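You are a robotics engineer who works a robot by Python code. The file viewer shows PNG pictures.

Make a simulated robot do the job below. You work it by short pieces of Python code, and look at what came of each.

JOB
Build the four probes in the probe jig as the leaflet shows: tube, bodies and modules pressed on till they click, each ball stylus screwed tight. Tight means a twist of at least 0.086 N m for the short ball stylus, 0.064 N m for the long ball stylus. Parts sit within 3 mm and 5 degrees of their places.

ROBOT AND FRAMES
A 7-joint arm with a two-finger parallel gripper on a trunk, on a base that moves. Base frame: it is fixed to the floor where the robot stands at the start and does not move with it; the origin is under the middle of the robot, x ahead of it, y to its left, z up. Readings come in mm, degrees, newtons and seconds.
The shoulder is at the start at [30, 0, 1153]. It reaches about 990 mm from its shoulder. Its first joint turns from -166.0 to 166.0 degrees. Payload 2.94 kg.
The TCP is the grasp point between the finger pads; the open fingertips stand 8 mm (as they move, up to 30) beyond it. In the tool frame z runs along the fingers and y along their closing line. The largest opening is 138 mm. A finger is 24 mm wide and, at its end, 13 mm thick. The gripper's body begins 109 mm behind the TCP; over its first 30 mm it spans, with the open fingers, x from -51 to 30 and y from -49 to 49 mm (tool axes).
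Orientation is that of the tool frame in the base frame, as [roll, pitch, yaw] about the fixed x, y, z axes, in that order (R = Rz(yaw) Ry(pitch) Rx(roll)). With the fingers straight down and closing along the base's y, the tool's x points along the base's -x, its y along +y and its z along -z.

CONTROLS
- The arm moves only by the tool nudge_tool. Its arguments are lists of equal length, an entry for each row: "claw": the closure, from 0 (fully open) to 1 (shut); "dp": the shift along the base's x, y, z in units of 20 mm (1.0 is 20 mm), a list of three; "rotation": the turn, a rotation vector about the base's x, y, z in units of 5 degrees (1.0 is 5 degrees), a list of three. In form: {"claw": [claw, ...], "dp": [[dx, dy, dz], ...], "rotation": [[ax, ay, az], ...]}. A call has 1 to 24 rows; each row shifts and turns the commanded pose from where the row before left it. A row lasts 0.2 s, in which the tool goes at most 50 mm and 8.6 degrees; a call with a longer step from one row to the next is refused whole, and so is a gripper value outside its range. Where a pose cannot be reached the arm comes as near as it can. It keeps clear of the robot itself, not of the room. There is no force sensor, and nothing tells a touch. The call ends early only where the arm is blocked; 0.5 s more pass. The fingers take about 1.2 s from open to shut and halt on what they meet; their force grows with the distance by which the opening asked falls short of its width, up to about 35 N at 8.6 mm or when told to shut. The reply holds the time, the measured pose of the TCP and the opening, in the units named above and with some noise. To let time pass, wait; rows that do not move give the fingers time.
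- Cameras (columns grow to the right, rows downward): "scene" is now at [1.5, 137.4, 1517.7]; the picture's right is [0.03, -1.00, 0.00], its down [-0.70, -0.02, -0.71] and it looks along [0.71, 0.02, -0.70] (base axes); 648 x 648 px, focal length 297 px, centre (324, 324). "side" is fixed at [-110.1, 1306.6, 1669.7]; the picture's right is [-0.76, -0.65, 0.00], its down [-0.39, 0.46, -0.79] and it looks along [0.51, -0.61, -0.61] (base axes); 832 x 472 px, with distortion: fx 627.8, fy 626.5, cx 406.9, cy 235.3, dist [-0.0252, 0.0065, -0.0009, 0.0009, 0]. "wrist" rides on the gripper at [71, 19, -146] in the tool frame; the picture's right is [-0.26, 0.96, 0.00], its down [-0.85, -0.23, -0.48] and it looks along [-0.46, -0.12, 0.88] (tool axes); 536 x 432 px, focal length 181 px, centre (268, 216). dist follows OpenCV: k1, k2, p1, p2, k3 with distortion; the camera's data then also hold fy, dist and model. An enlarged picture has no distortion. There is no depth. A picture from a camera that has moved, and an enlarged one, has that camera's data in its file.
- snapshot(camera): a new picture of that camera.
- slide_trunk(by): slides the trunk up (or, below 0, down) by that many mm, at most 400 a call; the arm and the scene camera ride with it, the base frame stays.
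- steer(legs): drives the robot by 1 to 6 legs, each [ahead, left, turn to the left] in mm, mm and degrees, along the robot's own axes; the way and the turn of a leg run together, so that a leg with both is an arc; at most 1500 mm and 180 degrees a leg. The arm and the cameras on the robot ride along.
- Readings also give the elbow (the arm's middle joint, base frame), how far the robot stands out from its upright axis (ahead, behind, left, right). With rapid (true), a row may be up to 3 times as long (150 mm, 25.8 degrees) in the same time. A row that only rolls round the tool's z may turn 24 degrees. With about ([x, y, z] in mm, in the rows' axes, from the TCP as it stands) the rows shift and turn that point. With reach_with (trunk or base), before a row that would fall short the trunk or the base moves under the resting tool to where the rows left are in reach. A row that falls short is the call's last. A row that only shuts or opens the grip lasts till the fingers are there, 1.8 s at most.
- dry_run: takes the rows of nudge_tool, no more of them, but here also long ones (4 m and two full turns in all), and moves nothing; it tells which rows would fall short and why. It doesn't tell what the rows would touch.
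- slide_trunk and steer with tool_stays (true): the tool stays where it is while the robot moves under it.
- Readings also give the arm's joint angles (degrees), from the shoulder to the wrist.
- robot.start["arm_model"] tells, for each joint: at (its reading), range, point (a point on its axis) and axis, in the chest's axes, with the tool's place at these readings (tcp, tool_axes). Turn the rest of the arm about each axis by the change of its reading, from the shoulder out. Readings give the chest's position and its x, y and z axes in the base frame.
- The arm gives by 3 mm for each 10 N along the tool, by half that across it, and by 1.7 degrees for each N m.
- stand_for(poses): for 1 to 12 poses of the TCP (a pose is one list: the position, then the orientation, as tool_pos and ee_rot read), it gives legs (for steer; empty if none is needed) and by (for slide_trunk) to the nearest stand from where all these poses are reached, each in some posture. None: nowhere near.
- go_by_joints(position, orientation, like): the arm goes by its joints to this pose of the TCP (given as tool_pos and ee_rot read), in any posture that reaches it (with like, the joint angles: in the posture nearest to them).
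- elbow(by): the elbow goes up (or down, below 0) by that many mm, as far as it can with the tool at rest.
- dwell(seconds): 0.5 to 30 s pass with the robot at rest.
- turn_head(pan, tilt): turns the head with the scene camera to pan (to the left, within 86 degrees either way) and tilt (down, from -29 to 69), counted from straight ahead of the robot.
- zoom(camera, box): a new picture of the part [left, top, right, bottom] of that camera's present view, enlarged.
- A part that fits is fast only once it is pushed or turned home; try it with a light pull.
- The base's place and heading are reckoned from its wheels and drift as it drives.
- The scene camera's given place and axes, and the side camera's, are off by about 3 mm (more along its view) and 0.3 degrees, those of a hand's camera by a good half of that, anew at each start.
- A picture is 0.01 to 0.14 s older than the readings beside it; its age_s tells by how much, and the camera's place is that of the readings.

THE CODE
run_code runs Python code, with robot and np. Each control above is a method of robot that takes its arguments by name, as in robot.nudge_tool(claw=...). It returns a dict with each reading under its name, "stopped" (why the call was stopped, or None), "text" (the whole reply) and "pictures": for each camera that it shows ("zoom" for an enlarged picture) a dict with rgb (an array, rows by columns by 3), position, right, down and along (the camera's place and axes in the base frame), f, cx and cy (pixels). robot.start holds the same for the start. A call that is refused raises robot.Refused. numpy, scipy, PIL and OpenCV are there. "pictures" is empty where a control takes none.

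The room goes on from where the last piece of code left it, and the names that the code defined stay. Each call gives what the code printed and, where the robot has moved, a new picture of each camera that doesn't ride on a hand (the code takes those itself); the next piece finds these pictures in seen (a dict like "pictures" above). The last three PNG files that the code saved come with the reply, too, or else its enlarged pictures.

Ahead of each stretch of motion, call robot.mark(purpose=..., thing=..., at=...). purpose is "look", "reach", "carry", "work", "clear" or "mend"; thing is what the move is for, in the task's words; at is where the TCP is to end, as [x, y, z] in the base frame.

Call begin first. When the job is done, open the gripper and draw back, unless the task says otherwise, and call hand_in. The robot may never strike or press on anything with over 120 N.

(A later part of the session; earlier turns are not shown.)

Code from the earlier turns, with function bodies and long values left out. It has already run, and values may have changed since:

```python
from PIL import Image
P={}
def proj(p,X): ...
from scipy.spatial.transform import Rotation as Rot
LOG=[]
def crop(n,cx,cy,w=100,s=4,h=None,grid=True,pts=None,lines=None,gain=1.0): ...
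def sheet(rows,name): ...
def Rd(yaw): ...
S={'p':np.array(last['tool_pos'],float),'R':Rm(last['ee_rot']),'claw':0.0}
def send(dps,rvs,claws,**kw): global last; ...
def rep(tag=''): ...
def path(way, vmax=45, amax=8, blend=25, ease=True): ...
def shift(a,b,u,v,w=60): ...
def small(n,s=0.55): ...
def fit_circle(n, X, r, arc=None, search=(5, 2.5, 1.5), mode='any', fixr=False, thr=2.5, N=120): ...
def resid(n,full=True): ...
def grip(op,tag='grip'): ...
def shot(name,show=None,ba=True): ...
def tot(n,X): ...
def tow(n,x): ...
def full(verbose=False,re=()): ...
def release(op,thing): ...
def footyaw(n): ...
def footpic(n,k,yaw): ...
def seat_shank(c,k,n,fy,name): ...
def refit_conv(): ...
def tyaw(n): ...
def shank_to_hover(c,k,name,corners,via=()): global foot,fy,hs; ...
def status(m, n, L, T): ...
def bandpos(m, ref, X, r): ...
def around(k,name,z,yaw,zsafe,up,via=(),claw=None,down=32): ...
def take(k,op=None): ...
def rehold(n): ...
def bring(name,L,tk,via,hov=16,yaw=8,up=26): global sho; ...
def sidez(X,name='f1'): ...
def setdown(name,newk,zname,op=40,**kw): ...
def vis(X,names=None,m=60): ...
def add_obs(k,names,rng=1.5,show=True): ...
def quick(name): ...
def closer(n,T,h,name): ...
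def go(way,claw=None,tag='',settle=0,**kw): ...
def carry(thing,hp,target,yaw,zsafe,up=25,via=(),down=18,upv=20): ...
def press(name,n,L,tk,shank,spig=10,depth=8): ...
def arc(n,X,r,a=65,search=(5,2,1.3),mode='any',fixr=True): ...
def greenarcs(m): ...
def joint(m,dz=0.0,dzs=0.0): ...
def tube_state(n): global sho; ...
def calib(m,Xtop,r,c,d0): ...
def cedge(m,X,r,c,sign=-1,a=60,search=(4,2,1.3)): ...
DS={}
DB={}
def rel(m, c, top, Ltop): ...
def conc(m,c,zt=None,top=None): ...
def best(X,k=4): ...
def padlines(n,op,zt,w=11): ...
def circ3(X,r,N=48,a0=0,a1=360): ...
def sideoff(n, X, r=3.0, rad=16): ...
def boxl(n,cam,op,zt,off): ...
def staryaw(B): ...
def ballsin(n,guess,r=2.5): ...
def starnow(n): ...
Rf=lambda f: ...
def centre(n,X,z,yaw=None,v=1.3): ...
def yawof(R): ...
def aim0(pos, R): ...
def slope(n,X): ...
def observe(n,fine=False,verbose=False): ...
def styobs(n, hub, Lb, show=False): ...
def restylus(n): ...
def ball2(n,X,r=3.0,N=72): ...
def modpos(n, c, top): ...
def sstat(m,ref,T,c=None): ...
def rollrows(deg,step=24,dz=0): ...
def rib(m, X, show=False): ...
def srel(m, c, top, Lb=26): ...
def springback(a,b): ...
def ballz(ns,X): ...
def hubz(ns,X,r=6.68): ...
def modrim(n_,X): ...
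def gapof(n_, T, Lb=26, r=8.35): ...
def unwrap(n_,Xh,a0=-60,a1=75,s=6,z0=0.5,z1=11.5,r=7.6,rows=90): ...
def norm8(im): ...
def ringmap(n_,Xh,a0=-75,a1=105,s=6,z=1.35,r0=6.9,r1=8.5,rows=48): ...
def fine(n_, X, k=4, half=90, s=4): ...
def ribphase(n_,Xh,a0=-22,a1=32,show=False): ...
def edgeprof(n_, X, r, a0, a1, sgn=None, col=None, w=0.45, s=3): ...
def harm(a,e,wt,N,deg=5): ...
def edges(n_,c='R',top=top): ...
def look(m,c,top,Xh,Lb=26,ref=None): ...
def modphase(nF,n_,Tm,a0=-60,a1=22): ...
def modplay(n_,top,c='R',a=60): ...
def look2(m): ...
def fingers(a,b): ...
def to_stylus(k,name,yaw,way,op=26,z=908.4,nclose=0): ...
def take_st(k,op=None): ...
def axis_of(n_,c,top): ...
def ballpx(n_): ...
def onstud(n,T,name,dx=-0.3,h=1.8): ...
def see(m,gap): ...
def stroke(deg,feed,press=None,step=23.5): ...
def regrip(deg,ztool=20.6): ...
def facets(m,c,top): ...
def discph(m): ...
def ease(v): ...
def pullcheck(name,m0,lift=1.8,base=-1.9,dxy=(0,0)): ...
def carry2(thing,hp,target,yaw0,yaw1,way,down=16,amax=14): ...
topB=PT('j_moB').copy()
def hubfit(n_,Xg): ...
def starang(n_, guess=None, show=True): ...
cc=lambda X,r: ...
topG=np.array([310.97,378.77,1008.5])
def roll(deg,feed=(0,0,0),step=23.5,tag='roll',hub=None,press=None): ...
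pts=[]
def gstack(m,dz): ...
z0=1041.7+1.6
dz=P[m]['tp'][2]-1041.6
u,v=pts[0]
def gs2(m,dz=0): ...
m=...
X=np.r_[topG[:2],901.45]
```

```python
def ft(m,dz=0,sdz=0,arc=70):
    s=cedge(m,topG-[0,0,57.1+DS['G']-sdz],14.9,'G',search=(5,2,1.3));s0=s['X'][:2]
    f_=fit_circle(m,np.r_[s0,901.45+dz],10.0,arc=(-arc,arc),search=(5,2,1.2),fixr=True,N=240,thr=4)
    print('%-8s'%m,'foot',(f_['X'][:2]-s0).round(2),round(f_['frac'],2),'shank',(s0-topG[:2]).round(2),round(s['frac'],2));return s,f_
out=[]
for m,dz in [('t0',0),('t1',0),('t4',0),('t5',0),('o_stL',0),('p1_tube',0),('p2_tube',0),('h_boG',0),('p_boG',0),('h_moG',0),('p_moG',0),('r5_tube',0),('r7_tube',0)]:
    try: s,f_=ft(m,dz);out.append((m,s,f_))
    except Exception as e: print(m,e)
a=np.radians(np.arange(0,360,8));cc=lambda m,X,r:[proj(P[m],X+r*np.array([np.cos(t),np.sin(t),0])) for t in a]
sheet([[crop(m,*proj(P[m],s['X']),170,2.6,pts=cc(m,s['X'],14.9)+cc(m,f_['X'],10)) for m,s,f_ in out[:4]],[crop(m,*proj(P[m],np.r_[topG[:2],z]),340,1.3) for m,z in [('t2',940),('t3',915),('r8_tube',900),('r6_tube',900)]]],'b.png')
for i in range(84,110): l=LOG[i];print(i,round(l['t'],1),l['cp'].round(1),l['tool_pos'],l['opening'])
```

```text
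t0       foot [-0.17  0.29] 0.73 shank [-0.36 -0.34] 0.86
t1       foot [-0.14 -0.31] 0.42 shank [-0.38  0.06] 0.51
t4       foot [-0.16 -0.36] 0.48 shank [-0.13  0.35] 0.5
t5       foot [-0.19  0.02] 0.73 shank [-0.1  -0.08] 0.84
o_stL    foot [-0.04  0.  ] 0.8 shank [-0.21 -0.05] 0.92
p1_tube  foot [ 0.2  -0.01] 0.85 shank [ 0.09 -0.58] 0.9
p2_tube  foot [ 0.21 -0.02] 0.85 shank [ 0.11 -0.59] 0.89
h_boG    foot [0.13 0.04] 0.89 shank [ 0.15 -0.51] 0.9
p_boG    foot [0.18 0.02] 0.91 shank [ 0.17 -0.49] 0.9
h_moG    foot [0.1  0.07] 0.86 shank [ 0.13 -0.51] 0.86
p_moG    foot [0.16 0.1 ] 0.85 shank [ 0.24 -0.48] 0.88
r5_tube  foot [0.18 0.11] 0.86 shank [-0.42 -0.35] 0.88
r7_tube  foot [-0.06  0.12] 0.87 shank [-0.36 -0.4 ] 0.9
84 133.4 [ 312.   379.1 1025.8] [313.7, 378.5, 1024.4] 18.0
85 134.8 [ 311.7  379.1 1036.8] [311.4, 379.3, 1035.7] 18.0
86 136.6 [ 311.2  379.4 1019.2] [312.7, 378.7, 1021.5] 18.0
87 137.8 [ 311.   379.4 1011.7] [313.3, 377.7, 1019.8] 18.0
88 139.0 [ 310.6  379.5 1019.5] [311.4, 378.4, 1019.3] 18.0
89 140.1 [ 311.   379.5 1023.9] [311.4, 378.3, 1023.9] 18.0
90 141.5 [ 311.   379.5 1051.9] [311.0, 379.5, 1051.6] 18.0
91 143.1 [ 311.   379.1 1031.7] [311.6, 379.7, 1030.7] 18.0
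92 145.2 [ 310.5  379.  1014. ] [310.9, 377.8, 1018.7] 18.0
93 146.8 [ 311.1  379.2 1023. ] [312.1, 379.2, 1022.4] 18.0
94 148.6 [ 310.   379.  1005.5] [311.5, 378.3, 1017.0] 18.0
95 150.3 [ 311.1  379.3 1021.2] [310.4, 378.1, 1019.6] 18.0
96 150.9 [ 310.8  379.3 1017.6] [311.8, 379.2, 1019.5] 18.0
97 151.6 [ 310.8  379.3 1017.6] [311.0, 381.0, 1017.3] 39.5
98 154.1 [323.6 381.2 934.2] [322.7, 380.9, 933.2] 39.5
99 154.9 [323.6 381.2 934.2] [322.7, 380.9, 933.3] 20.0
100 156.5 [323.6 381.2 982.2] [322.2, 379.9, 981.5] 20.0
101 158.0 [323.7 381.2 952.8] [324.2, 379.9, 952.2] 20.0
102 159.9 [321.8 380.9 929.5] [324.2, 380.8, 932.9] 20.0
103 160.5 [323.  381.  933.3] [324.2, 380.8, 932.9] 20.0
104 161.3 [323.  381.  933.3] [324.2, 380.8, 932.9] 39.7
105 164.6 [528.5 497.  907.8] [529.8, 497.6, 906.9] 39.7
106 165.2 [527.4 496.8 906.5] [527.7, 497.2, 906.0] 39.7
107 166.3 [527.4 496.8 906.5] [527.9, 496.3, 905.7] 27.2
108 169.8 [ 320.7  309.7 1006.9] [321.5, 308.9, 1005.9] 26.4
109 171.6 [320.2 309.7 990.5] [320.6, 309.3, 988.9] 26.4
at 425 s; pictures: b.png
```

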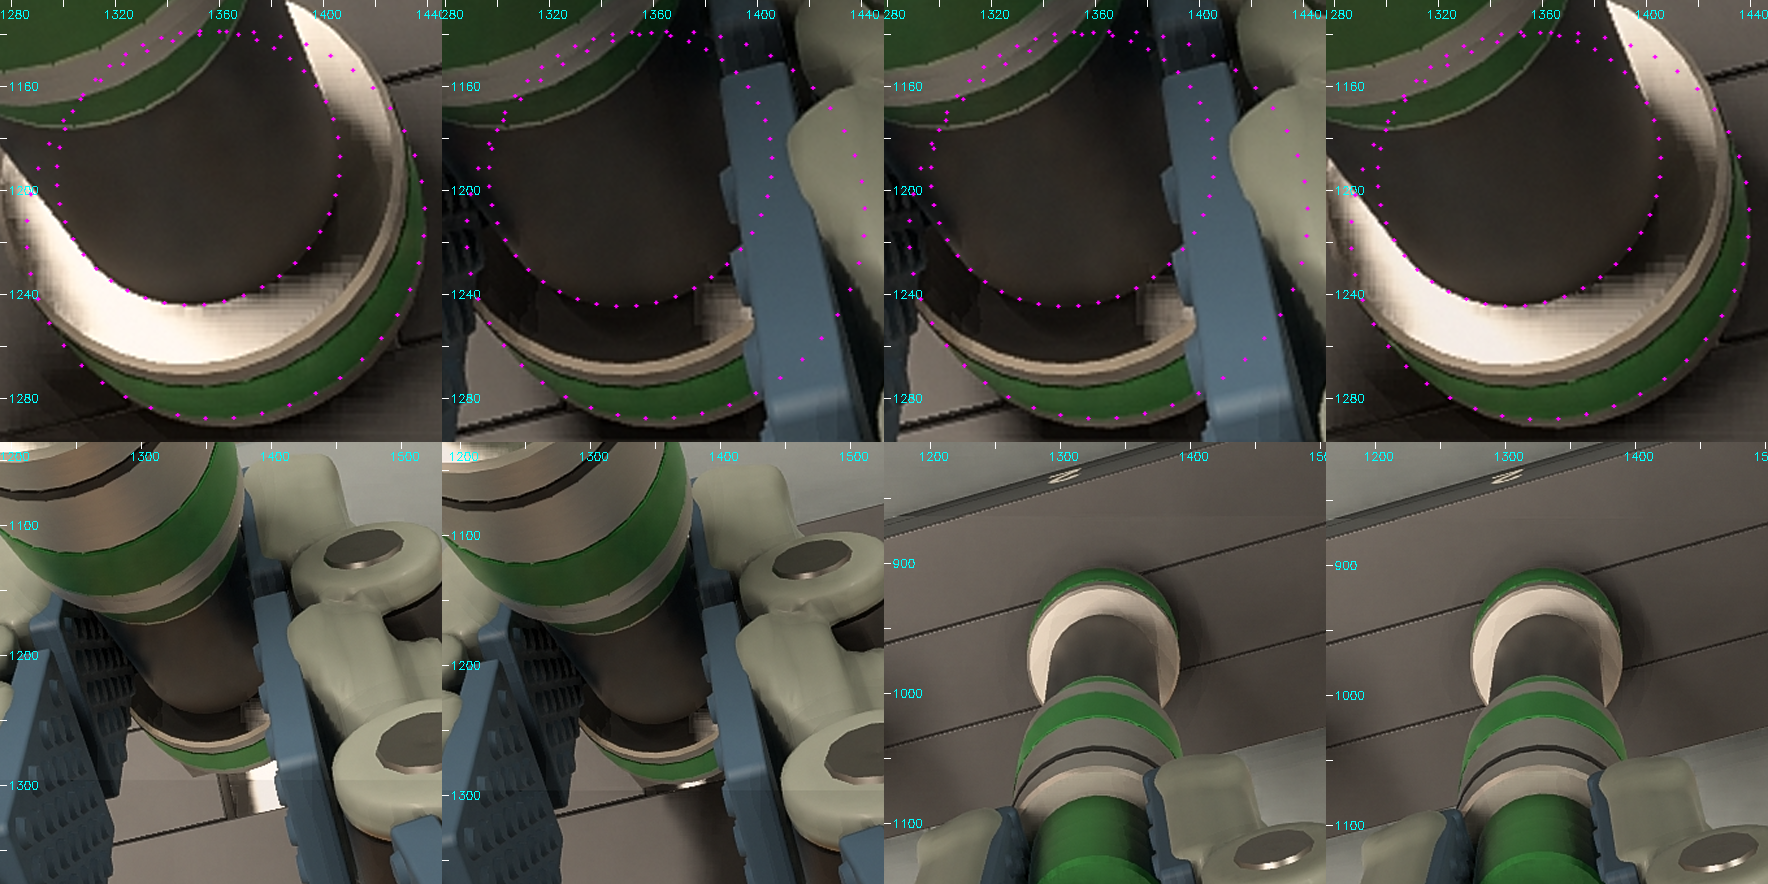

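```python
print(P['t0']['tR'].as_euler('xyz',degrees=True),P['t0']['cR'].as_euler('xyz',degrees=True),[LOG[i]['joint angles'] for i in (97,98)])
Rt=P['t0']['cR'];zt=Rt.apply([0,0,1.]);off=np.array([2.7,1.7,-1.9]);goal=np.array([323.9,380.3,933.2])
nrm=np.array([np.cos(np.radians(8.14)),np.sin(np.radians(8.14)),0])
def tilted(yaw,th): return Rot.from_rotvec(np.cross(nrm,[0,0,-1])*np.radians(th))*Rd(yaw)
print((tilted(8.14,40)*Rt.inv()).as_rotvec(degrees=True), np.degrees(tilted(8.14,40).apply([0,0,1])[:2]))
# check the way with a simple model of the hand against the probes
def handpts(op):
    pts=[]
    for z in np.arange(28,-110,-4.):
        o=op/2+(13 if z>8 else 25);i=op/2
        for s in(-1,1):
            for x in(-13,0,13):
                for y in(i,(i+o)/2,o): pts.append((x,s*y,z))
    for x in np.linspace(-51,30,9):
        for y in np.linspace(-49,49,11): pts.append((x,y,-109))
    for x in np.linspace(30,92,7):
        for y in np.linspace(-3,41,5):
            pts.append((x,y,-125));pts.append((x,y,-165))
    return np.array(pts)
def clearance(p,R,op,skip=()):
    Q=p+R.apply(handpts(op));res={}
    def cyl(c,r,z0,z1):
        d=np.hypot(Q[:,0]-c[0],Q[:,1]-c[1])-r;e=np.maximum(z0-Q[:,2],Q[:,2]-z1);return np.where((d>0)&(e>0),np.hypot(d,e),np.maximum(d,e)).min()
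    g=topG;res['green']=min(cyl(g,15,883,901.5),cyl(g,10.2,901,951),cyl(g,12.7,951,989),cyl(g,9,989,1021),cyl(g,3,1021,1076))
    res['blue']=min(cyl(topB,15,883,979),cyl(topB,3,979,1008));al=np.array([-nrm[1],nrm[0],0])
    res['star']=min(np.linalg.norm(Q-(np.r_[topB[:2],963]+23.05*d),axis=1).min()-2.4 for d in(nrm,al,-nrm,-al))
    res['red']=min(cyl((300.9,448.1),15,883,971),cyl((300.9,448.1),3,971,1000));res['cap']=cyl((548.5,368),13,875,943);res['board']=Q[:,2].min()-883
    return res
c0=np.r_[topG[:2]+[-0.2,-0.3],1042.]
WAY=[(c0+nrm*10,tilted(-8,3),30),(c0+nrm*30+[0,0,-14],tilted(8.14,17),30),(c0+nrm*43+[0,0,-48],tilted(8.14,35),30),(goal-zt*36,Rt,22),(goal-zt*14,Rt,12),(goal-zt*6,Rt,5)]
ps=[c0]+[w[0] for w in WAY]+[goal];Rs=[Rd(-26)]+[w[1] for w in WAY]+[Rt]
for i in range(len(ps)-1):
    for f_ in (0,0.33,0.66):
        p=ps[i]+f_*(ps[i+1]-ps[i]);R=Rot.from_rotvec(f_*(Rs[i+1]*Rs[i].inv()).as_rotvec())*Rs[i];print(i,p.round(0),{k:round(v,1) for k,v in clearance(p,R,38).items()})
print({k:round(v,1) for k,v in clearance(goal,Rt,38).items()})
```

```text
[ 179.73  -45.08 -171.86] [-179.74  -45.03 -172.42] [[-59.1, 8.0, -58.7, 130.1, 9.8, 45.4, -14.4], [-32.3, 55.8, -40.1, 91.7, 21.5, 89.5, -25.0]]
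[ 0.88 -4.96  0.39] [-36.46  -5.21]
0 [ 311.  378. 1042.] {'green': np.float64(9.6), 'blue': np.float64(34.4), 'star': np.float64(50.8), 'red': np.float64(37.0), 'cap': np.float64(213.8), 'board': np.float64(131.0)}
0 [ 314.  379. 1042.] {'green': np.float64(9.1), 'blue': np.float64(33.1), 'star': np.float64(50.1), 'red': np.float64(36.3), 'cap': np.float64(213.9), 'board': np.float64(130.6)}
0 [ 317.  379. 1042.] {'green': np.float64(8.9), 'blue': np.float64(33.3), 'star': np.float64(50.3), 'red': np.float64(36.0), 'cap': np.float64(214.2), 'board': np.float64(130.2)}
1 [ 321.  380. 1042.] {'green': np.float64(8.5), 'blue': np.float64(34.6), 'star': np.float64(51.3), 'red': np.float64(36.2), 'cap': np.float64(214.5), 'board': np.float64(129.9)}
1 [ 327.  381. 1037.] {'green': np.float64(7.5), 'blue': np.float64(33.2), 'star': np.float64(47.8), 'red': np.float64(35.4), 'cap': np.float64(210.5), 'board': np.float64(124.4)}
1 [ 334.  382. 1033.] {'green': np.float64(8.9), 'blue': np.float64(32.0), 'star': np.float64(45.2), 'red': np.float64(35.6), 'cap': np.float64(203.2), 'board': np.float64(119.2)}
2 [ 340.  383. 1028.] {'green': np.float64(11.8), 'blue': np.float64(31.4), 'star': np.float64(43.1), 'red': np.float64(36.5), 'cap': np.float64(194.7), 'board': np.float64(114.4)}
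2 [ 345.  383. 1017.] {'green': np.float64(11.5), 'blue': np.float64(29.8), 'star': np.float64(35.5), 'red': np.float64(32.9), 'cap': np.float64(182.4), 'board': np.float64(102.9)}
2 [ 349.  384. 1006.] {'green': np.float64(10.4), 'blue': np.float64(26.6), 'star': np.float64(29.1), 'red': np.float64(30.4), 'cap': np.float64(158.2), 'board': np.float64(91.8)}
3 [353. 385. 994.] {'green': np.float64(12.0), 'blue': np.float64(26.2), 'star': np.float64(24.5), 'red': np.float64(27.7), 'cap': np.float64(133.3), 'board': np.float64(80.6)}
3 [352. 384. 982.] {'green': np.float64(10.6), 'blue': np.float64(22.4), 'star': np.float64(18.6), 'red': np.float64(25.8), 'cap': np.float64(117.8), 'board': np.float64(69.3)}
3 [351. 384. 971.] {'green': np.float64(9.4), 'blue': np.float64(20.8), 'star': np.float64(17.0), 'red': np.float64(21.6), 'cap': np.float64(103.1), 'board': np.float64(58.0)}
4 [349. 384. 959.] {'green': np.float64(8.9), 'blue': np.float64(19.9), 'star': np.float64(20.3), 'red': np.float64(20.7), 'cap': np.float64(89.6), 'board': np.float64(46.6)}
4 [344. 383. 954.] {'green': np.float64(9.0), 'blue': np.float64(16.7), 'star': np.float64(17.0), 'red': np.float64(17.4), 'cap': np.float64(90.6), 'board': np.float64(41.4)}
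4 [339. 382. 948.] {'green': np.float64(8.6), 'blue': np.float64(14.0), 'star': np.float64(15.0), 'red': np.float64(14.7), 'cap': np.float64(92.1), 'board': np.float64(36.3)}
5 [334. 382. 943.] {'green': np.float64(8.6), 'blue': np.float64(12.1), 'star': np.float64(15.0), 'red': np.float64(12.6), 'cap': np.float64(94.3), 'board': np.float64(31.0)}
5 [332. 381. 941.] {'green': np.float64(8.6), 'blue': np.float64(11.6), 'star': np.float64(14.9), 'red': np.float64(12.1), 'cap': np.float64(95.2), 'board': np.float64(29.1)}
5 [330. 381. 939.] {'green': np.float64(8.5), 'blue': np.float64(11.2), 'star': np.float64(14.9), 'red': np.float64(11.7), 'cap': np.float64(96.2), 'board': np.float64(27.3)}
6 [328. 381. 937.] {'green': np.float64(8.4), 'blue': np.float64(11.0), 'star': np.float64(15.0), 'red': np.float64(11.4), 'cap': np.float64(97.2), 'board': np.float64(25.4)}
6 [327. 381. 936.] {'green': np.float64(7.0), 'blue': np.float64(10.9), 'star': np.float64(14.9), 'red': np.float64(11.3), 'cap': np.float64(98.1), 'board': np.float64(24.0)}
6 [325. 380. 935.] {'green': np.float64(5.8), 'blue': np.float64(10.9), 'star': np.float64(15.0), 'red': np.float64(11.3), 'cap': np.float64(98.9), 'board': np.float64(22.6)}
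{'green': np.float64(4.7), 'blue': np.float64(10.9), 'star': np.float64(14.9), 'red': np.float64(11.3), 'cap': np.float64(99.8), 'board': np.float64(21.1)}
at 425 s; pictures: none, as the robot has not moved
```

```python
robot.mark(purpose='clear',thing='long ball stylus on the green probe',at=[321,380,1042])
go([(S['p']+[0.4,0,1.4],None,2)],tag='ease');grip(38,'open')
sidez(topG-[0,0,62],'f1');print('foot',shift('sp','f1',395,362,12),'body',shift('sp','f1',int(pts[2][0]),int(pts[2][1]),14))
zt0=S['R'].apply([0,0,1.]);rl=[-12,-22,-23,-23,-17];p_sav,R_sav=S['p'].copy(),S['R']
S['R']=Rot.from_rotvec(zt0*sum(rl),degrees=True)*S['R'];print(yawof(S['R']))
offs=[np.array([3.4,1.8,-1.8]),np.array([3.2,1.8,-1.8]),off,off,off,off]
dps,rvs=path([(w[0]-o,w[1],w[2]) for w,o in zip(WAY,offs)],amax=8.3,ease=False);S['R']=R_sav
dps=[np.zeros(3)]*len(rl)+dps;rvs=[zt0*a for a in rl]+rvs;print(len(dps))
r=robot.dry_run(claw=[S['claw']]*len(dps),dp=(np.array(dps)/20).tolist(),rotation=(np.array(rvs)/5).tolist());print(r['text'][:600])
sheet([[crop('f1',410,237,470,1.6)]],'b.png')
```

```text
ease t 425.7 pos [310.5, 378.6, 1041.5] rot [179.7, -0.2, 57.1] open 14.6 | meas-cmd [ 3.23  1.75 -1.7 ] [-0.08 -0.46  0.38] | q [-3.9, 1.8, -0.5, 128.0, 0.1, 49.9, 126.0] chest [-57.4, 359.8, 1153.1]
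open t 426.5 pos [310.5, 378.6, 1041.1] rot [179.7, -0.2, 57.1] open 37.9 | meas-cmd [ 3.23  1.75 -2.1 ] [-0.08 -0.46  0.38] | q [-3.9, 1.8, -0.5, 128.1, 0.1, 49.9, 126.0] chest [-57.4, 359.8, 1153.2]
foot [1.29 0.58] body [0.98 0.86]
-26.277710953033495
18
every row is in reach
at 427 s; pictures: scene, side, f1.png, b.png
```

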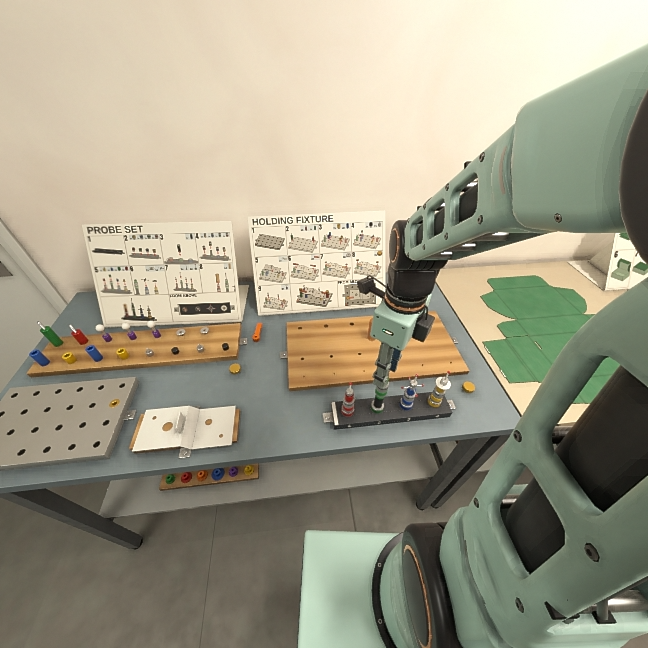

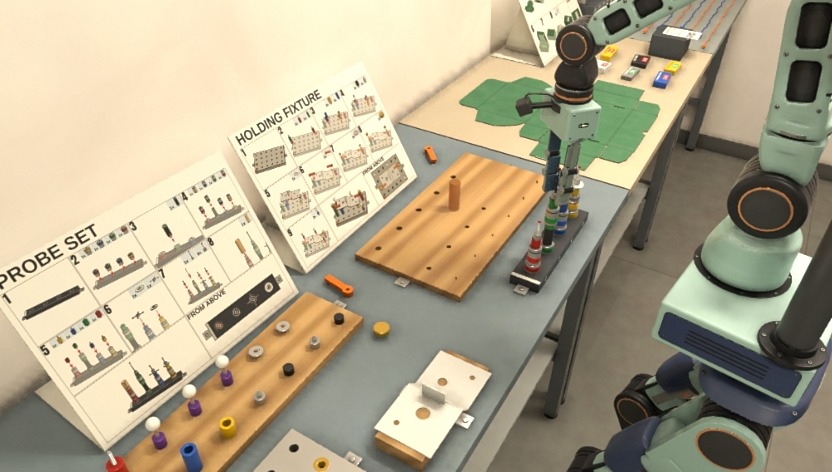

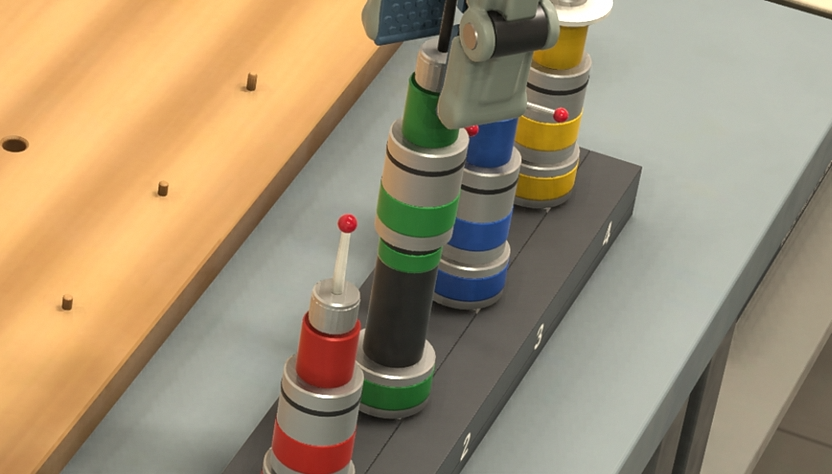

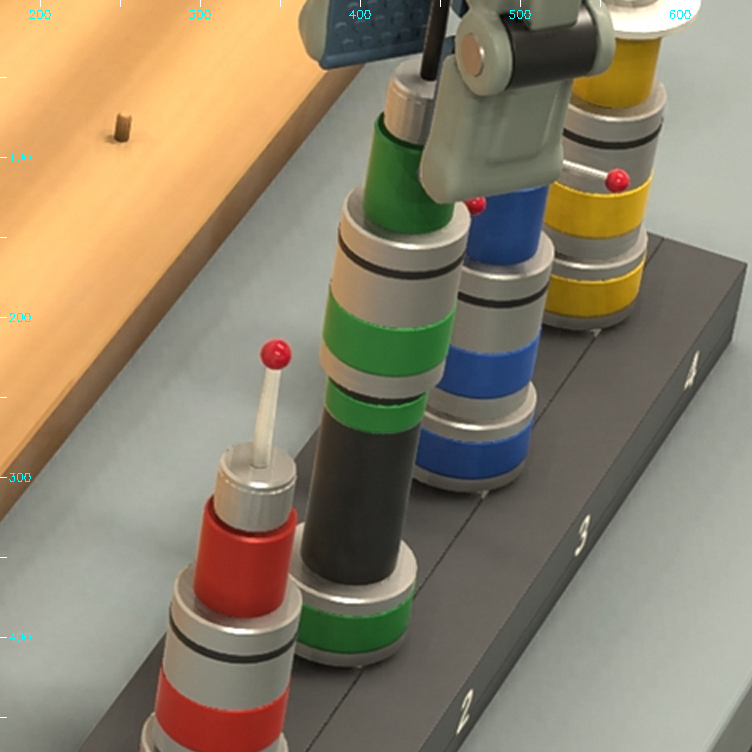

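```python
robot.mark(purpose='mend',thing='grip the green tube itself to press it home',at=goal.round(1).tolist())
send(dps,rvs,[S['claw']]*len(dps));rep('to tube')
n='t6';shot(n);full(re=[n]);resid(n);p=P[n]
print('tp',p['tp'].round(2),'want',(goal-zt*6).round(2),'rot vs t0',(p['tR']*P['t0']['tR'].inv()).as_rotvec(degrees=True).round(2))
s,f_=ft(n)
for z in (901.45,920,950): print(z,tot(n,np.r_[f_['X'][:2],z]).round(2),tot('t0',np.r_[topG[:2]+[-0.53,-0.05],z]).round(2),tot('t1',np.r_[topG[:2]+[-0.52,-0.25],z]).round(2))
Image.fromarray(small(n,0.5)).save('a.png')
```

```text
to tube t 430.4 pos [328.9, 379.7, 935.3] rot [179.8, -45.3, -172.1] open 37.9 | meas-cmd [ 3.5   0.51 -4.04] [ 0.28  0.31 -0.  ] | q [-1.6, 48.4, 4.9, 90.3, -4.7, 86.9, 0.6] chest [-56.7, 359.0, 1154.1]
t6 nobs 9 tp [328.89 380.37 936.54] -cmd [ 3.48  1.19 -2.8 ] [ 0.3   0.45 -0.02] -read [-0.01  0.67  1.24] sd [0.06 0.03 0.09] | 
t6 nobs 8 tp [328.88 380.32 936.57] -cmd [ 3.47  1.13 -2.77] [ 0.3   0.34 -0.01] -read [-0.02  0.62  1.27] sd [0.19 0.13 0.15] | bF(0.1,-0.1) jF(-0.4,-0.4) jB(-0.1,-0.6) jR(0.1,-0.3) sF(0.0,0.4) sB(0.0,-0.1) w1(-0.1,0.1) w2(-0.2,0.3)
tp [328.88 380.32 936.57] want [328.1  380.89 937.44] rot vs t0 [-0.06  0.24 -0.19]
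t6       foot [-0.46 -0.05] 0.65 shank [-0.07 -0.26] 0.85
901.45 [-11.96   0.55  37.86] [-12.78   0.18  31.88] [-12.86   0.    31.94]
920 [ 1.23  0.6  24.82] [ 0.36  0.25 18.78] [ 0.28  0.07 18.85]
950 [22.57  0.69  3.73] [21.6   0.35 -2.4 ] [21.52  0.19 -2.33]
at 430 s; pictures: scene, side, a.png
```

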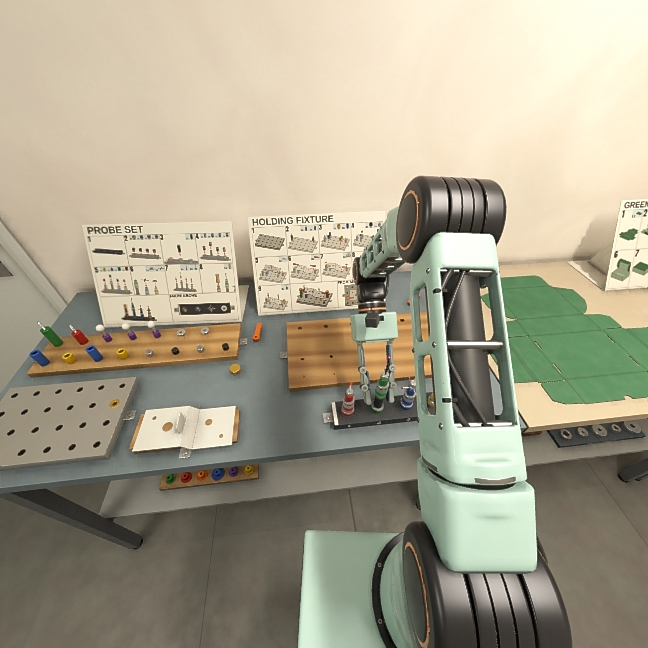

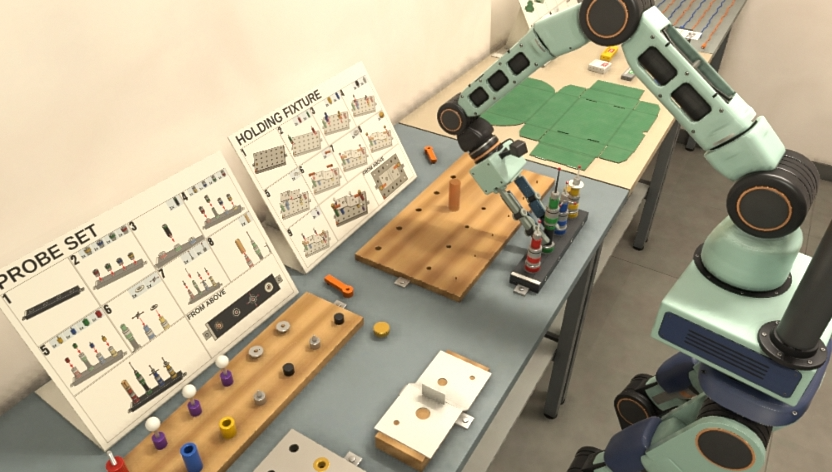

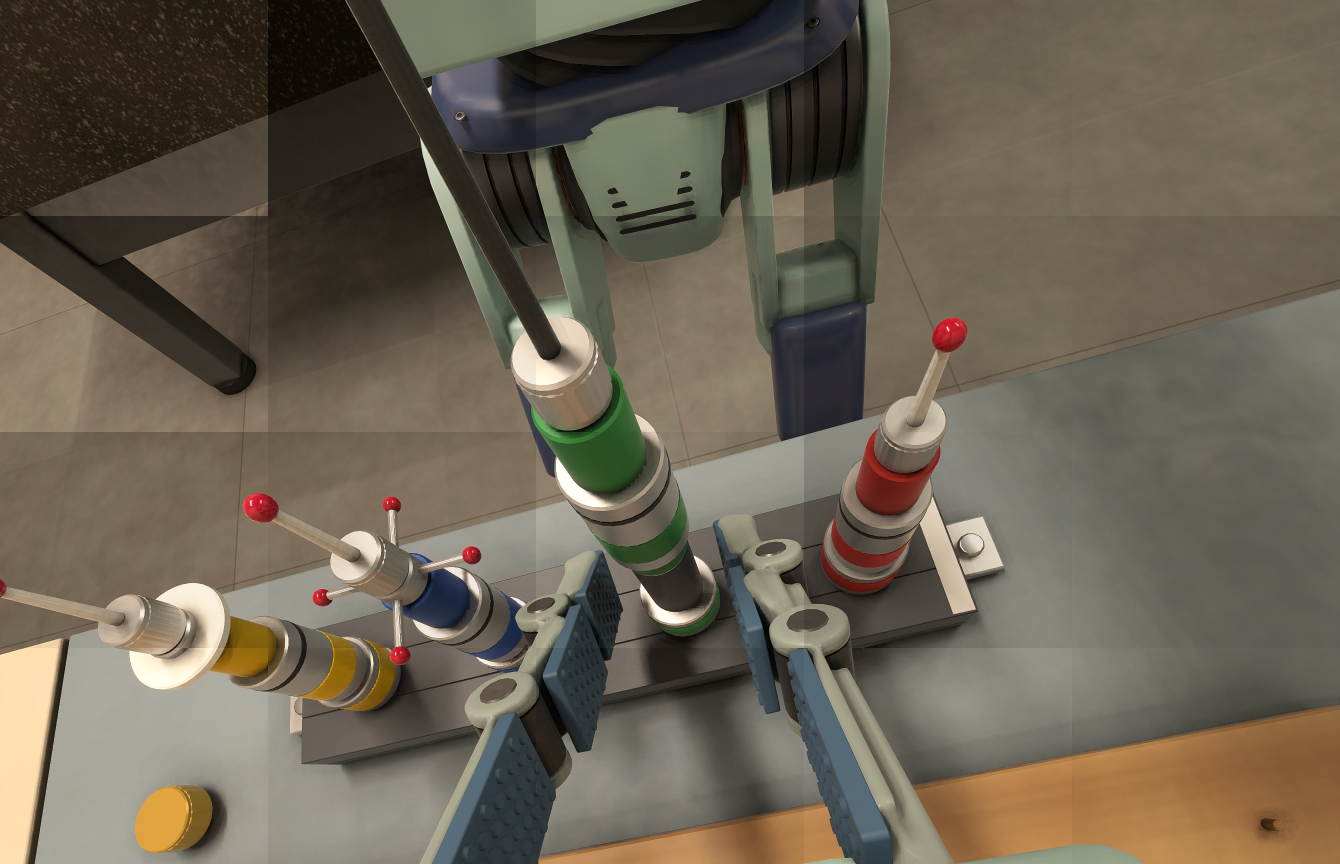

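```python
d=P['t6']['tR'].apply([0.85,0.4,5.9]);print(d)
go([(S['p']+d,None,3.2)],tag='in')
n='t7';shot(n);s,f_=ft(n)
for z in (901.45,920,950): print(z,tot(n,np.r_[f_['X'][:2],z]).round(2))
print(P[n]['tp'],P[n]['tp']-P[n]['cp'])
sidez(topG-[0,0,62],'sp2')
e=tot(n,np.r_[f_['X'][:2],920])
if abs(e[1]-0.1)<0.7 and abs(e[2]-18.8)<1.6:
    grip(None);n='t8';shot(n);print(P[n]['tp'],P[n]['tp']-P[n]['cp'])
    sidez(topG-[0,0,62],'f1')
    sheet([[crop(m,*proj(P[m],s['X']),220,2.6) for m in ['t7','t8','t1']]],'b.png')
```

```text
[-4.8  -0.24 -3.54]
in t 431.2 pos [323.9, 380.7, 933.3] rot [179.8, -45.2, -172.1] open 37.9 | meas-cmd [ 3.3   1.75 -2.5 ] [ 0.3   0.21 -0.  ] | q [-1.6, 48.2, 4.9, 91.4, -4.7, 85.8, 0.7] chest [-56.7, 359.1, 1154.1]
t7 nobs 8 tp [324.21 379.84 933.04] -cmd [ 3.61  0.89 -2.76] [ 0.3   0.27 -0.02] -read [ 0.31 -0.86 -0.26] sd [0.1  0.12 0.12] | 
t7       foot [-0.46 -0.02] 0.76 shank [-0.09 -0.28] 0.78
901.45 [-12.69   0.43  32.07]
920 [ 0.48  0.48 19.01]
950 [21.79  0.56 -2.11]
[324.21 379.84 933.04] [ 3.61  0.89 -2.76]
grip t 432.0 pos [324.0, 381.0, 933.3] rot [179.7, -45.2, -172.0] open 19.5 | meas-cmd [ 3.4   2.05 -2.5 ] [0.37 0.22 0.03] | q [-1.6, 48.2, 4.9, 91.4, -4.6, 85.8, 0.6] chest [-56.7, 359.1, 1154.1]
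t8 nobs 8 tp [324.31 380.24 933.01] -cmd [ 3.71  1.3  -2.79] [0.37 0.26 0.01] -read [ 0.31 -0.76 -0.29] sd [0.1  0.12 0.12] | 
[324.31 380.24 933.01] [ 3.71  1.3  -2.79]
at 432 s; pictures: scene, side, sp2.png, f1.png, b.png
```

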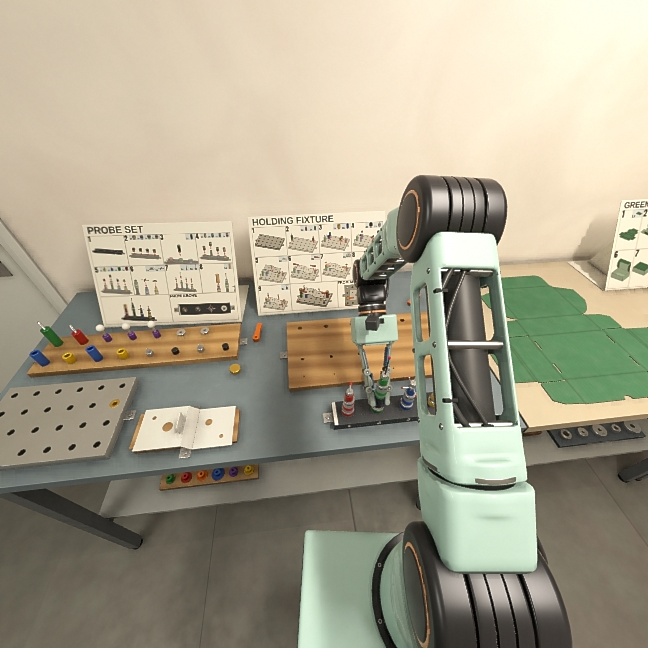

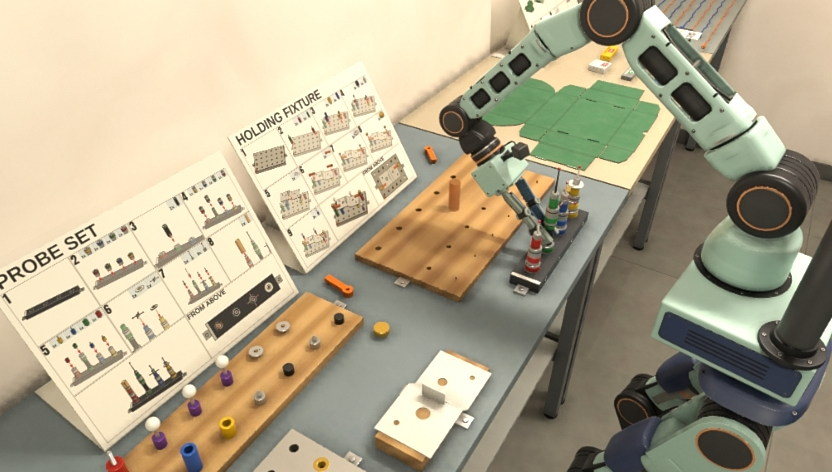

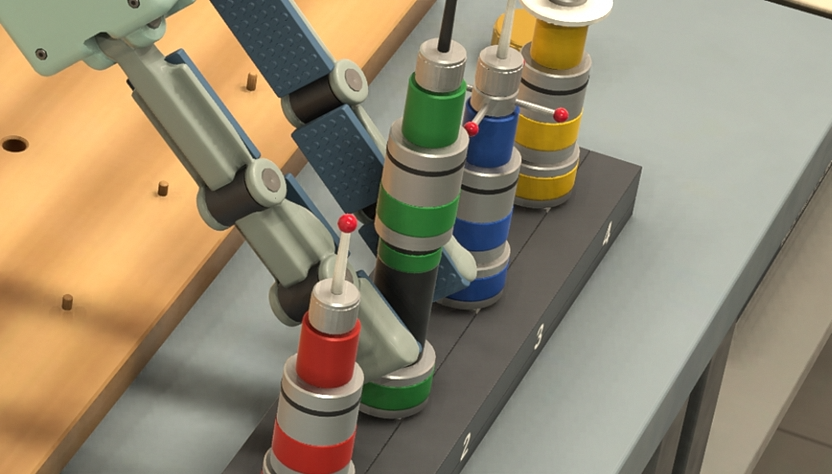

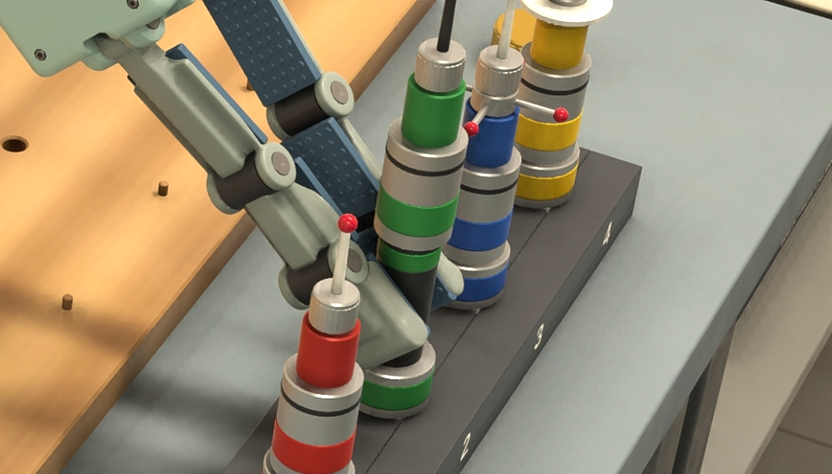

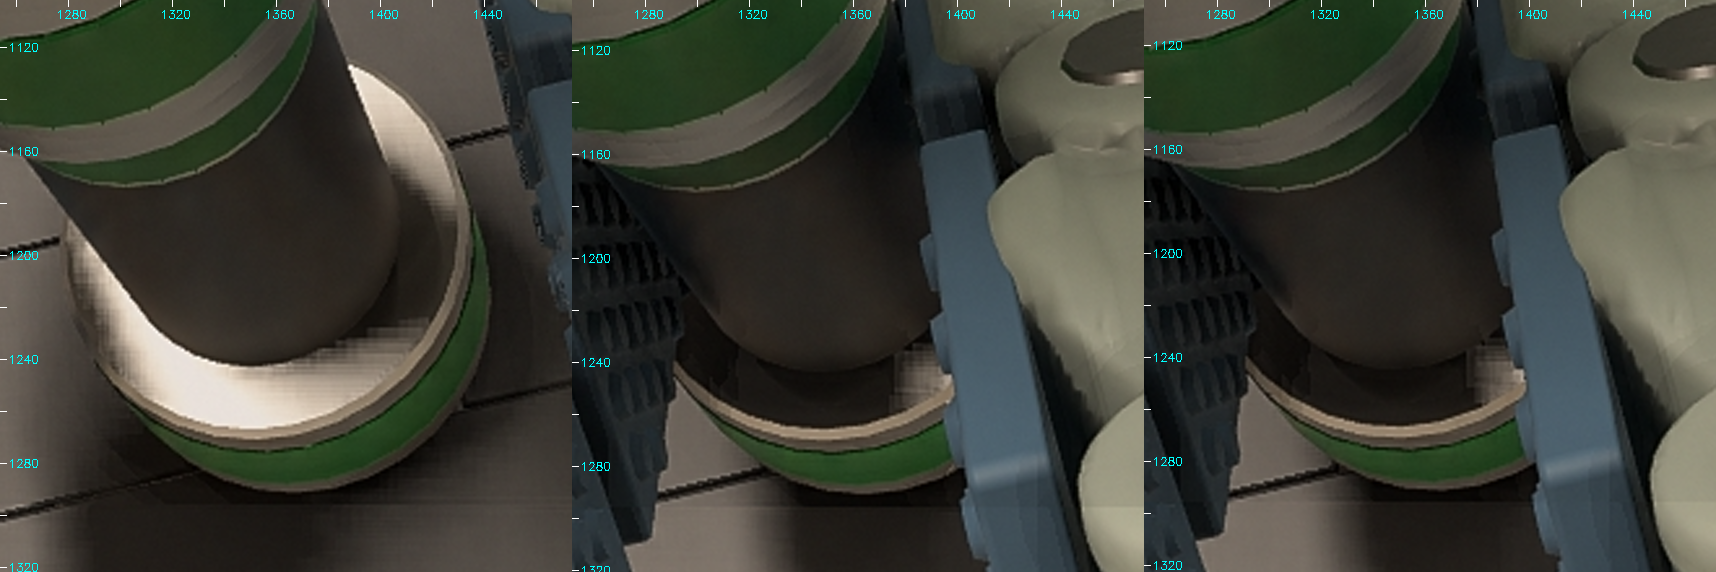

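```python
robot.mark(purpose='mend',thing='press the green tube home in its shank',at=[324.3,380.2,933.0])
pg=S['p'].copy()
go([(pg+[-1.7,-0.25,-4.7],None,1.6)],tag='press')
n='t9';shot(n);print(P[n]['tp'],P[n]['tp']-P[n]['cp']);sidez(topG-[0,0,62],'sp2')
print('body',shift('f1','sp2',int(pts[2][0]),int(pts[2][1]),14),'shank',shift('f1','sp2',int(pts[0][0]),int(pts[0][1]),14))
robot.mark(purpose='work',thing='light pull on the green tube',at=[324.3,380.2,935.0])
go([(pg+[0,0,-0.3],None,2.3),(pg+[0,0,2.4],None,1.0)],tag='pull')
n='t10';shot(n);print(P[n]['tp'],P[n]['tp']-P[n]['cp']);sidez(topG-[0,0,62],'f1')
print('body',shift('sp2','f1',int(pts[2][0]),int(pts[2][1]),14),'shank',shift('sp2','f1',int(pts[0][0]),int(pts[0][1]),14))
u,v=pts[0];sheet([[crop('sp2',u-15,v-40,140,5),crop('f1',u-15,v-40,140,5)],[crop(m,*proj(P[m],s['X']),220,700/220) for m in ['t9','t10']]],'b.png')
```

```text
press t 433.1 pos [323.9, 381.0, 933.2] rot [179.8, -45.1, -172.1] open 19.5 | meas-cmd [5.  2.3 2.1] [ 0.31  0.11 -0.  ] | q [-1.6, 48.2, 4.9, 91.5, -4.6, 85.8, 0.6] chest [-56.9, 359.1, 1154.3]
t9 nobs 8 tp [324.19 380.2  932.96] -cmd [5.29 1.51 1.86] [ 0.41  0.19 -0.01] -read [ 0.29 -0.8  -0.24] sd [0.1  0.12 0.12] | 
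[324.19 380.2  932.96] [5.29 1.51 1.86]
body [0.85 0.09] shank [0.25 0.03]
pull t 434.4 pos [323.3, 381.2, 934.6] rot [179.8, -45.2, -172.1] open 19.5 | meas-cmd [ 2.7   2.25 -3.6 ] [ 0.3   0.21 -0.  ] | q [-1.6, 47.9, 4.9, 91.5, -4.6, 85.9, 0.7] chest [-56.5, 359.0, 1154.1]
t10 nobs 8 tp [324.31 380.28 934.43] -cmd [ 3.71  1.33 -3.77] [ 0.26  0.25 -0.01] -read [ 1.01 -0.92 -0.17] sd [0.1  0.12 0.13] | 
[324.31 380.28 934.43] [ 3.71  1.33 -3.77]
body [ 1.37 -3.65] shank [-1.17 -3.15]
at 434 s; pictures: scene, side, sp2.png, f1.png, b.png
```

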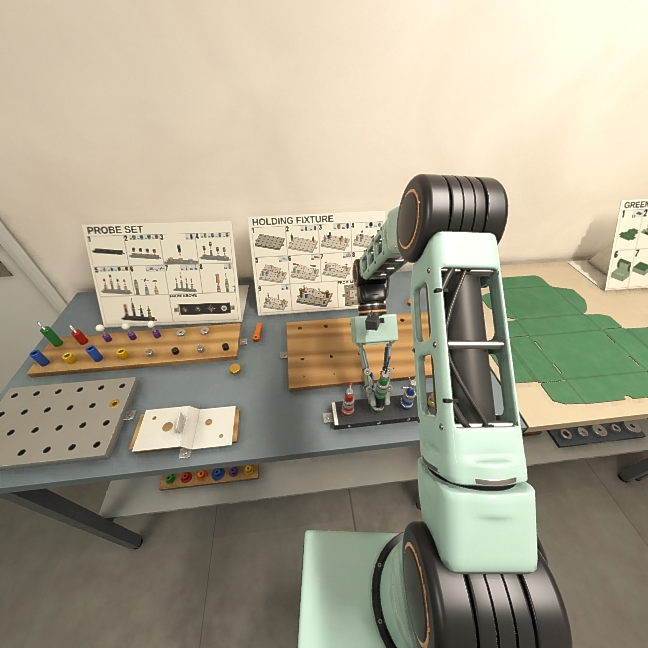

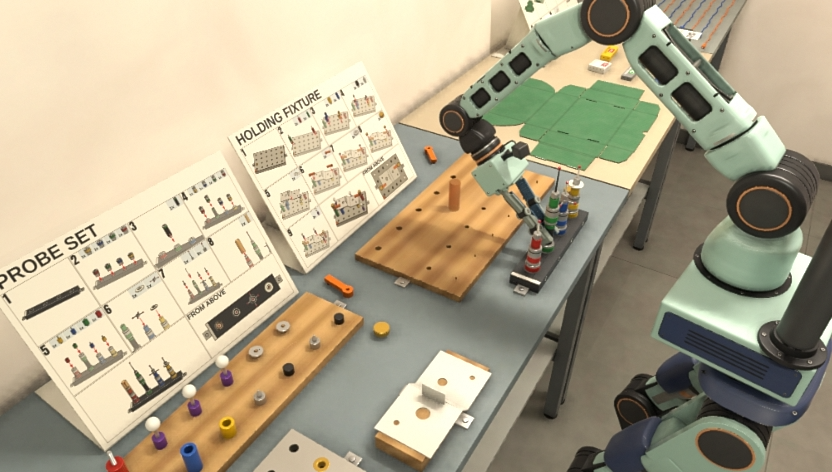

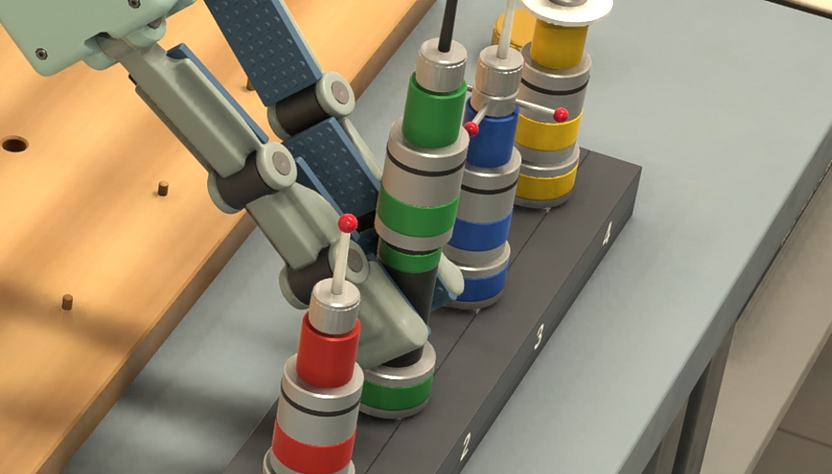

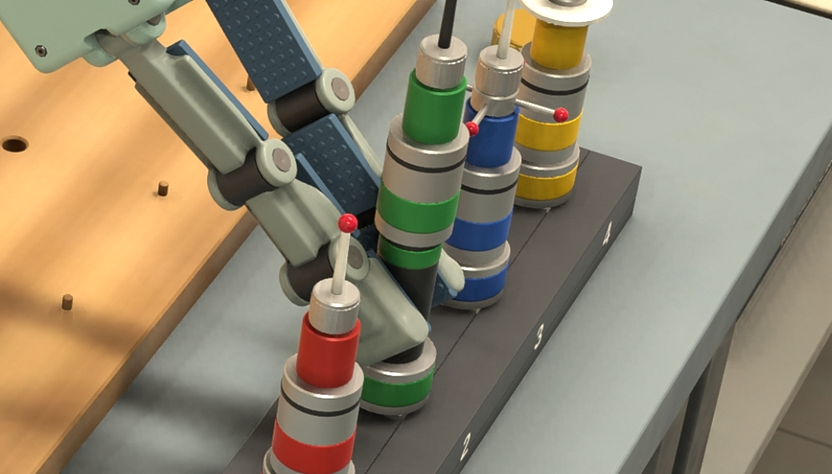

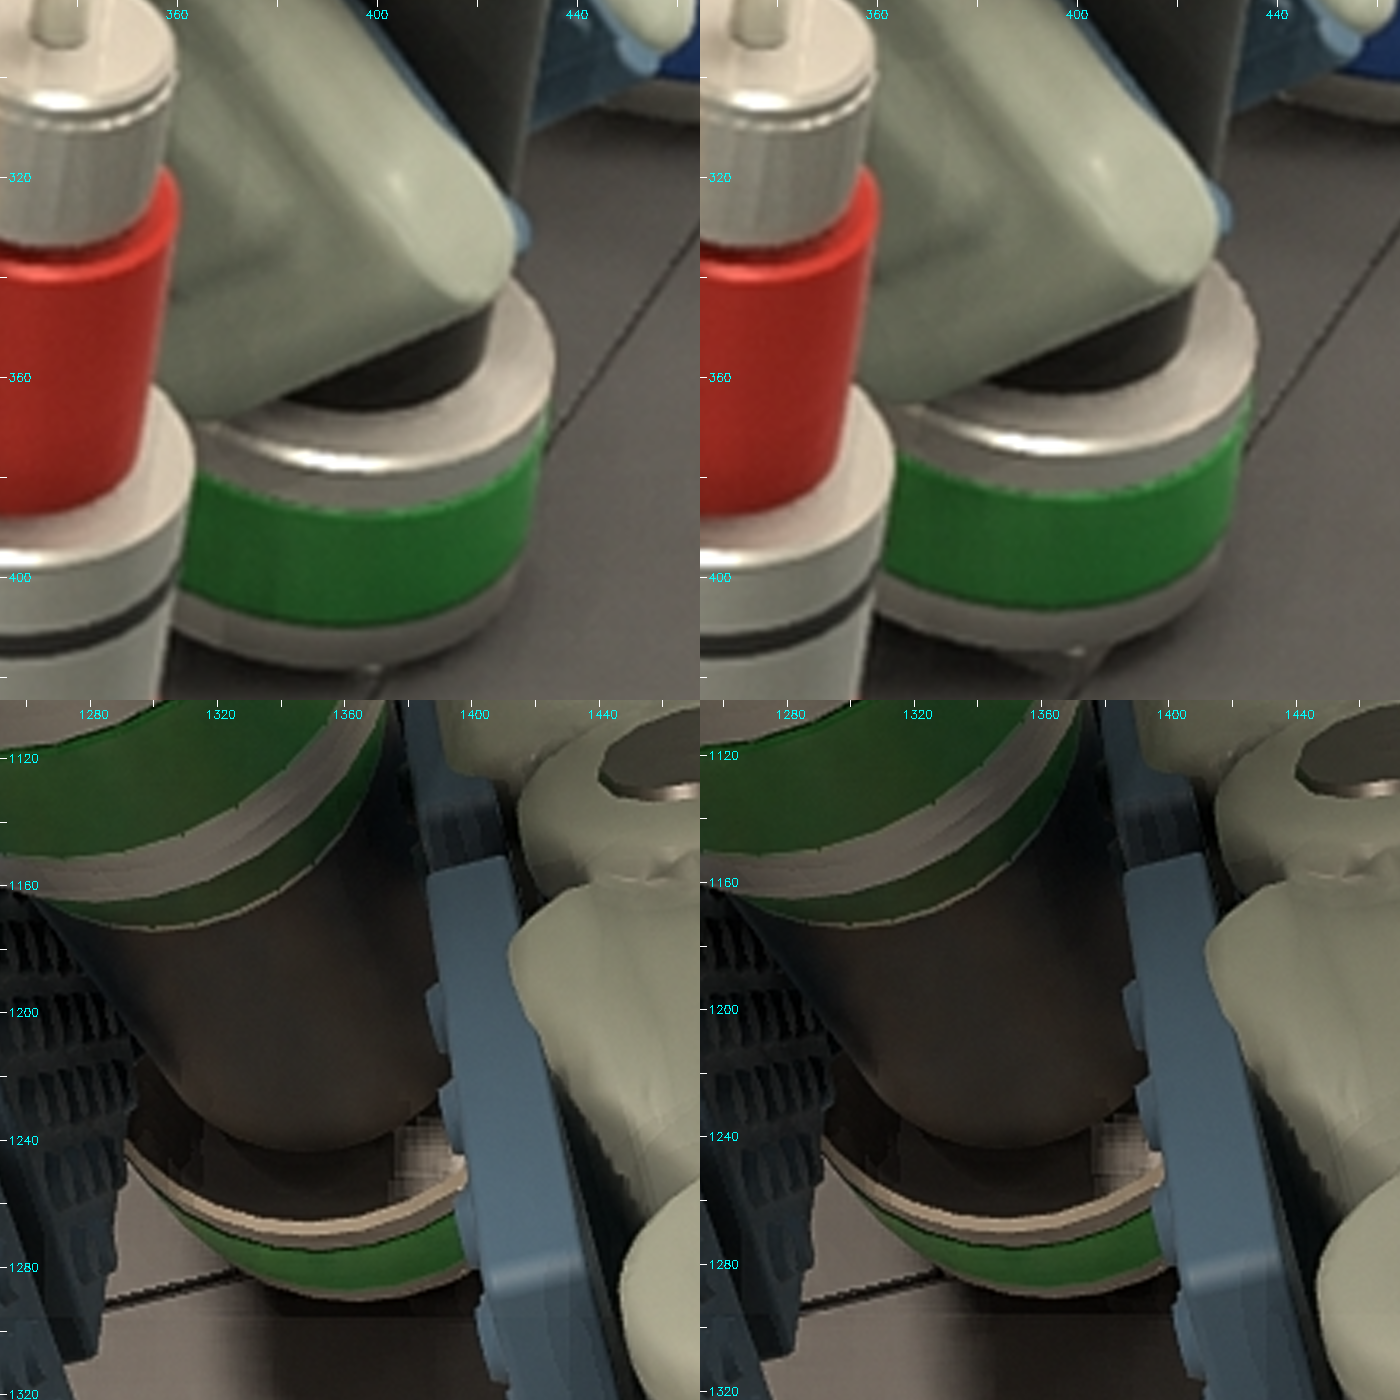

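```python
robot.mark(purpose='work',thing='set the green probe back down in its pocket',at=[324.3,380.2,933.0])
go([(pg+[-0.15,0,-0.8],None,1.6)],tag='down')
release(38,'green tube')
n='t11';shot(n);print(P[n]['tp'],P[n]['tp']-P[n]['cp']);ft(n);ft('t7');ft('t5')
sidez(topG-[0,0,62],'f1');print('body',shift('sp2','f1',int(pts[2][0]),int(pts[2][1]),14),'shank',shift('sp2','f1',int(pts[0][0]),int(pts[0][1]),14))
starang(n)
Xc=np.array([548.5,368,910.])
good=[m for m in P if 'tp' in P[m] and 'rgb' in P[m] and P[m]['rgb'].shape[0]>1500]
vis=[]
for m in good:
    p=P[m]
    try:
        uv=proj(p,np.array([Xc+[0,0,33],Xc-[0,0,34]]))
    except Exception: continue
    if (uv>60).all() and (uv[:,0]<p['rgb'].shape[1]-60).all() and (uv[:,1]<p['rgb'].shape[0]-60).all() and np.dot(Xc-p['position'],p['along'])>0: vis.append((np.linalg.norm(p['position']-Xc),m))
vis.sort();print([(round(d),m) for d,m in vis[:30]])
ms=[m for d,m in vis[:12]]
sheet([[crop(m,*proj(P[m],Xc),500,0.9) for m in ms[i:i+4]] for i in (0,4,8)],'b.png')
```

```text
down t 435.2 pos [323.9, 379.8, 933.5] rot [179.8, -45.2, -172.1] open 19.5 | meas-cmd [ 3.45  0.85 -1.5 ] [ 0.3   0.21 -0.  ] | q [-1.6, 48.2, 4.9, 91.4, -4.6, 85.8, 0.7] chest [-56.6, 359.0, 1154.2]
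release t 436.0 pos [322.6, 381.2, 933.4] rot [179.8, -45.2, -172.1] open 38.3 | meas-cmd [ 2.15  2.25 -1.6 ] [ 0.3   0.21 -0.  ] | q [-1.6, 48.1, 4.9, 91.7, -4.6, 85.7, 0.7] chest [-56.7, 359.0, 1154.1]
t11 nobs 8 tp [323.25 380.27 933.05] -cmd [ 2.8   1.32 -1.95] [0.29 0.28 0.  ] -read [ 0.65 -0.93 -0.35] sd [0.1  0.12 0.12] | 
[323.25 380.27 933.05] [ 2.8   1.32 -1.95]
t11      foot [-0.17 -0.  ] 0.92 shank [-0.1  -0.33] 0.85
t7       foot [-0.46 -0.02] 0.76 shank [-0.09 -0.28] 0.78
t5       foot [-0.18  0.02] 0.73 shank [-0.06 -0.08] 0.84
body [-1.9  -0.08] shank [-0.32  0.05]
t11 star against the jig 0.98 [0.6 1.4 1.3 1. ] radii [23.04 22.93 23.14 22.91]
[(153, 'g_boG'), (153, 'o_boG'), (167, 'o_boY'), (167, 'g_boY'), (185, 'o_tube'), (185, 'g_tube'), (187, 'g_disc'), (189, 'g_stB'), (189, 'o_disc'), (189, 'o_stB'), (192, 'o_moR'), (192, 'g_moR'), (199, 'g_star'), (200, 'o_star'), (214, 'o_boR'), (214, 'g_boR'), (231, 'g_shG'), (344, 'B6'), (351, 'G6'), (356, 'G4b'), (357, 'G4g'), (363, 'p_stC'), (367, 'h_stC'), (368, 'B5'), (375, 'G5b'), (375, 'G5g'), (376, 'G5'), (386, 'Y4g'), (387, 'Y4b')]
at 436 s; pictures: scene, side, f1.png, b.png
```

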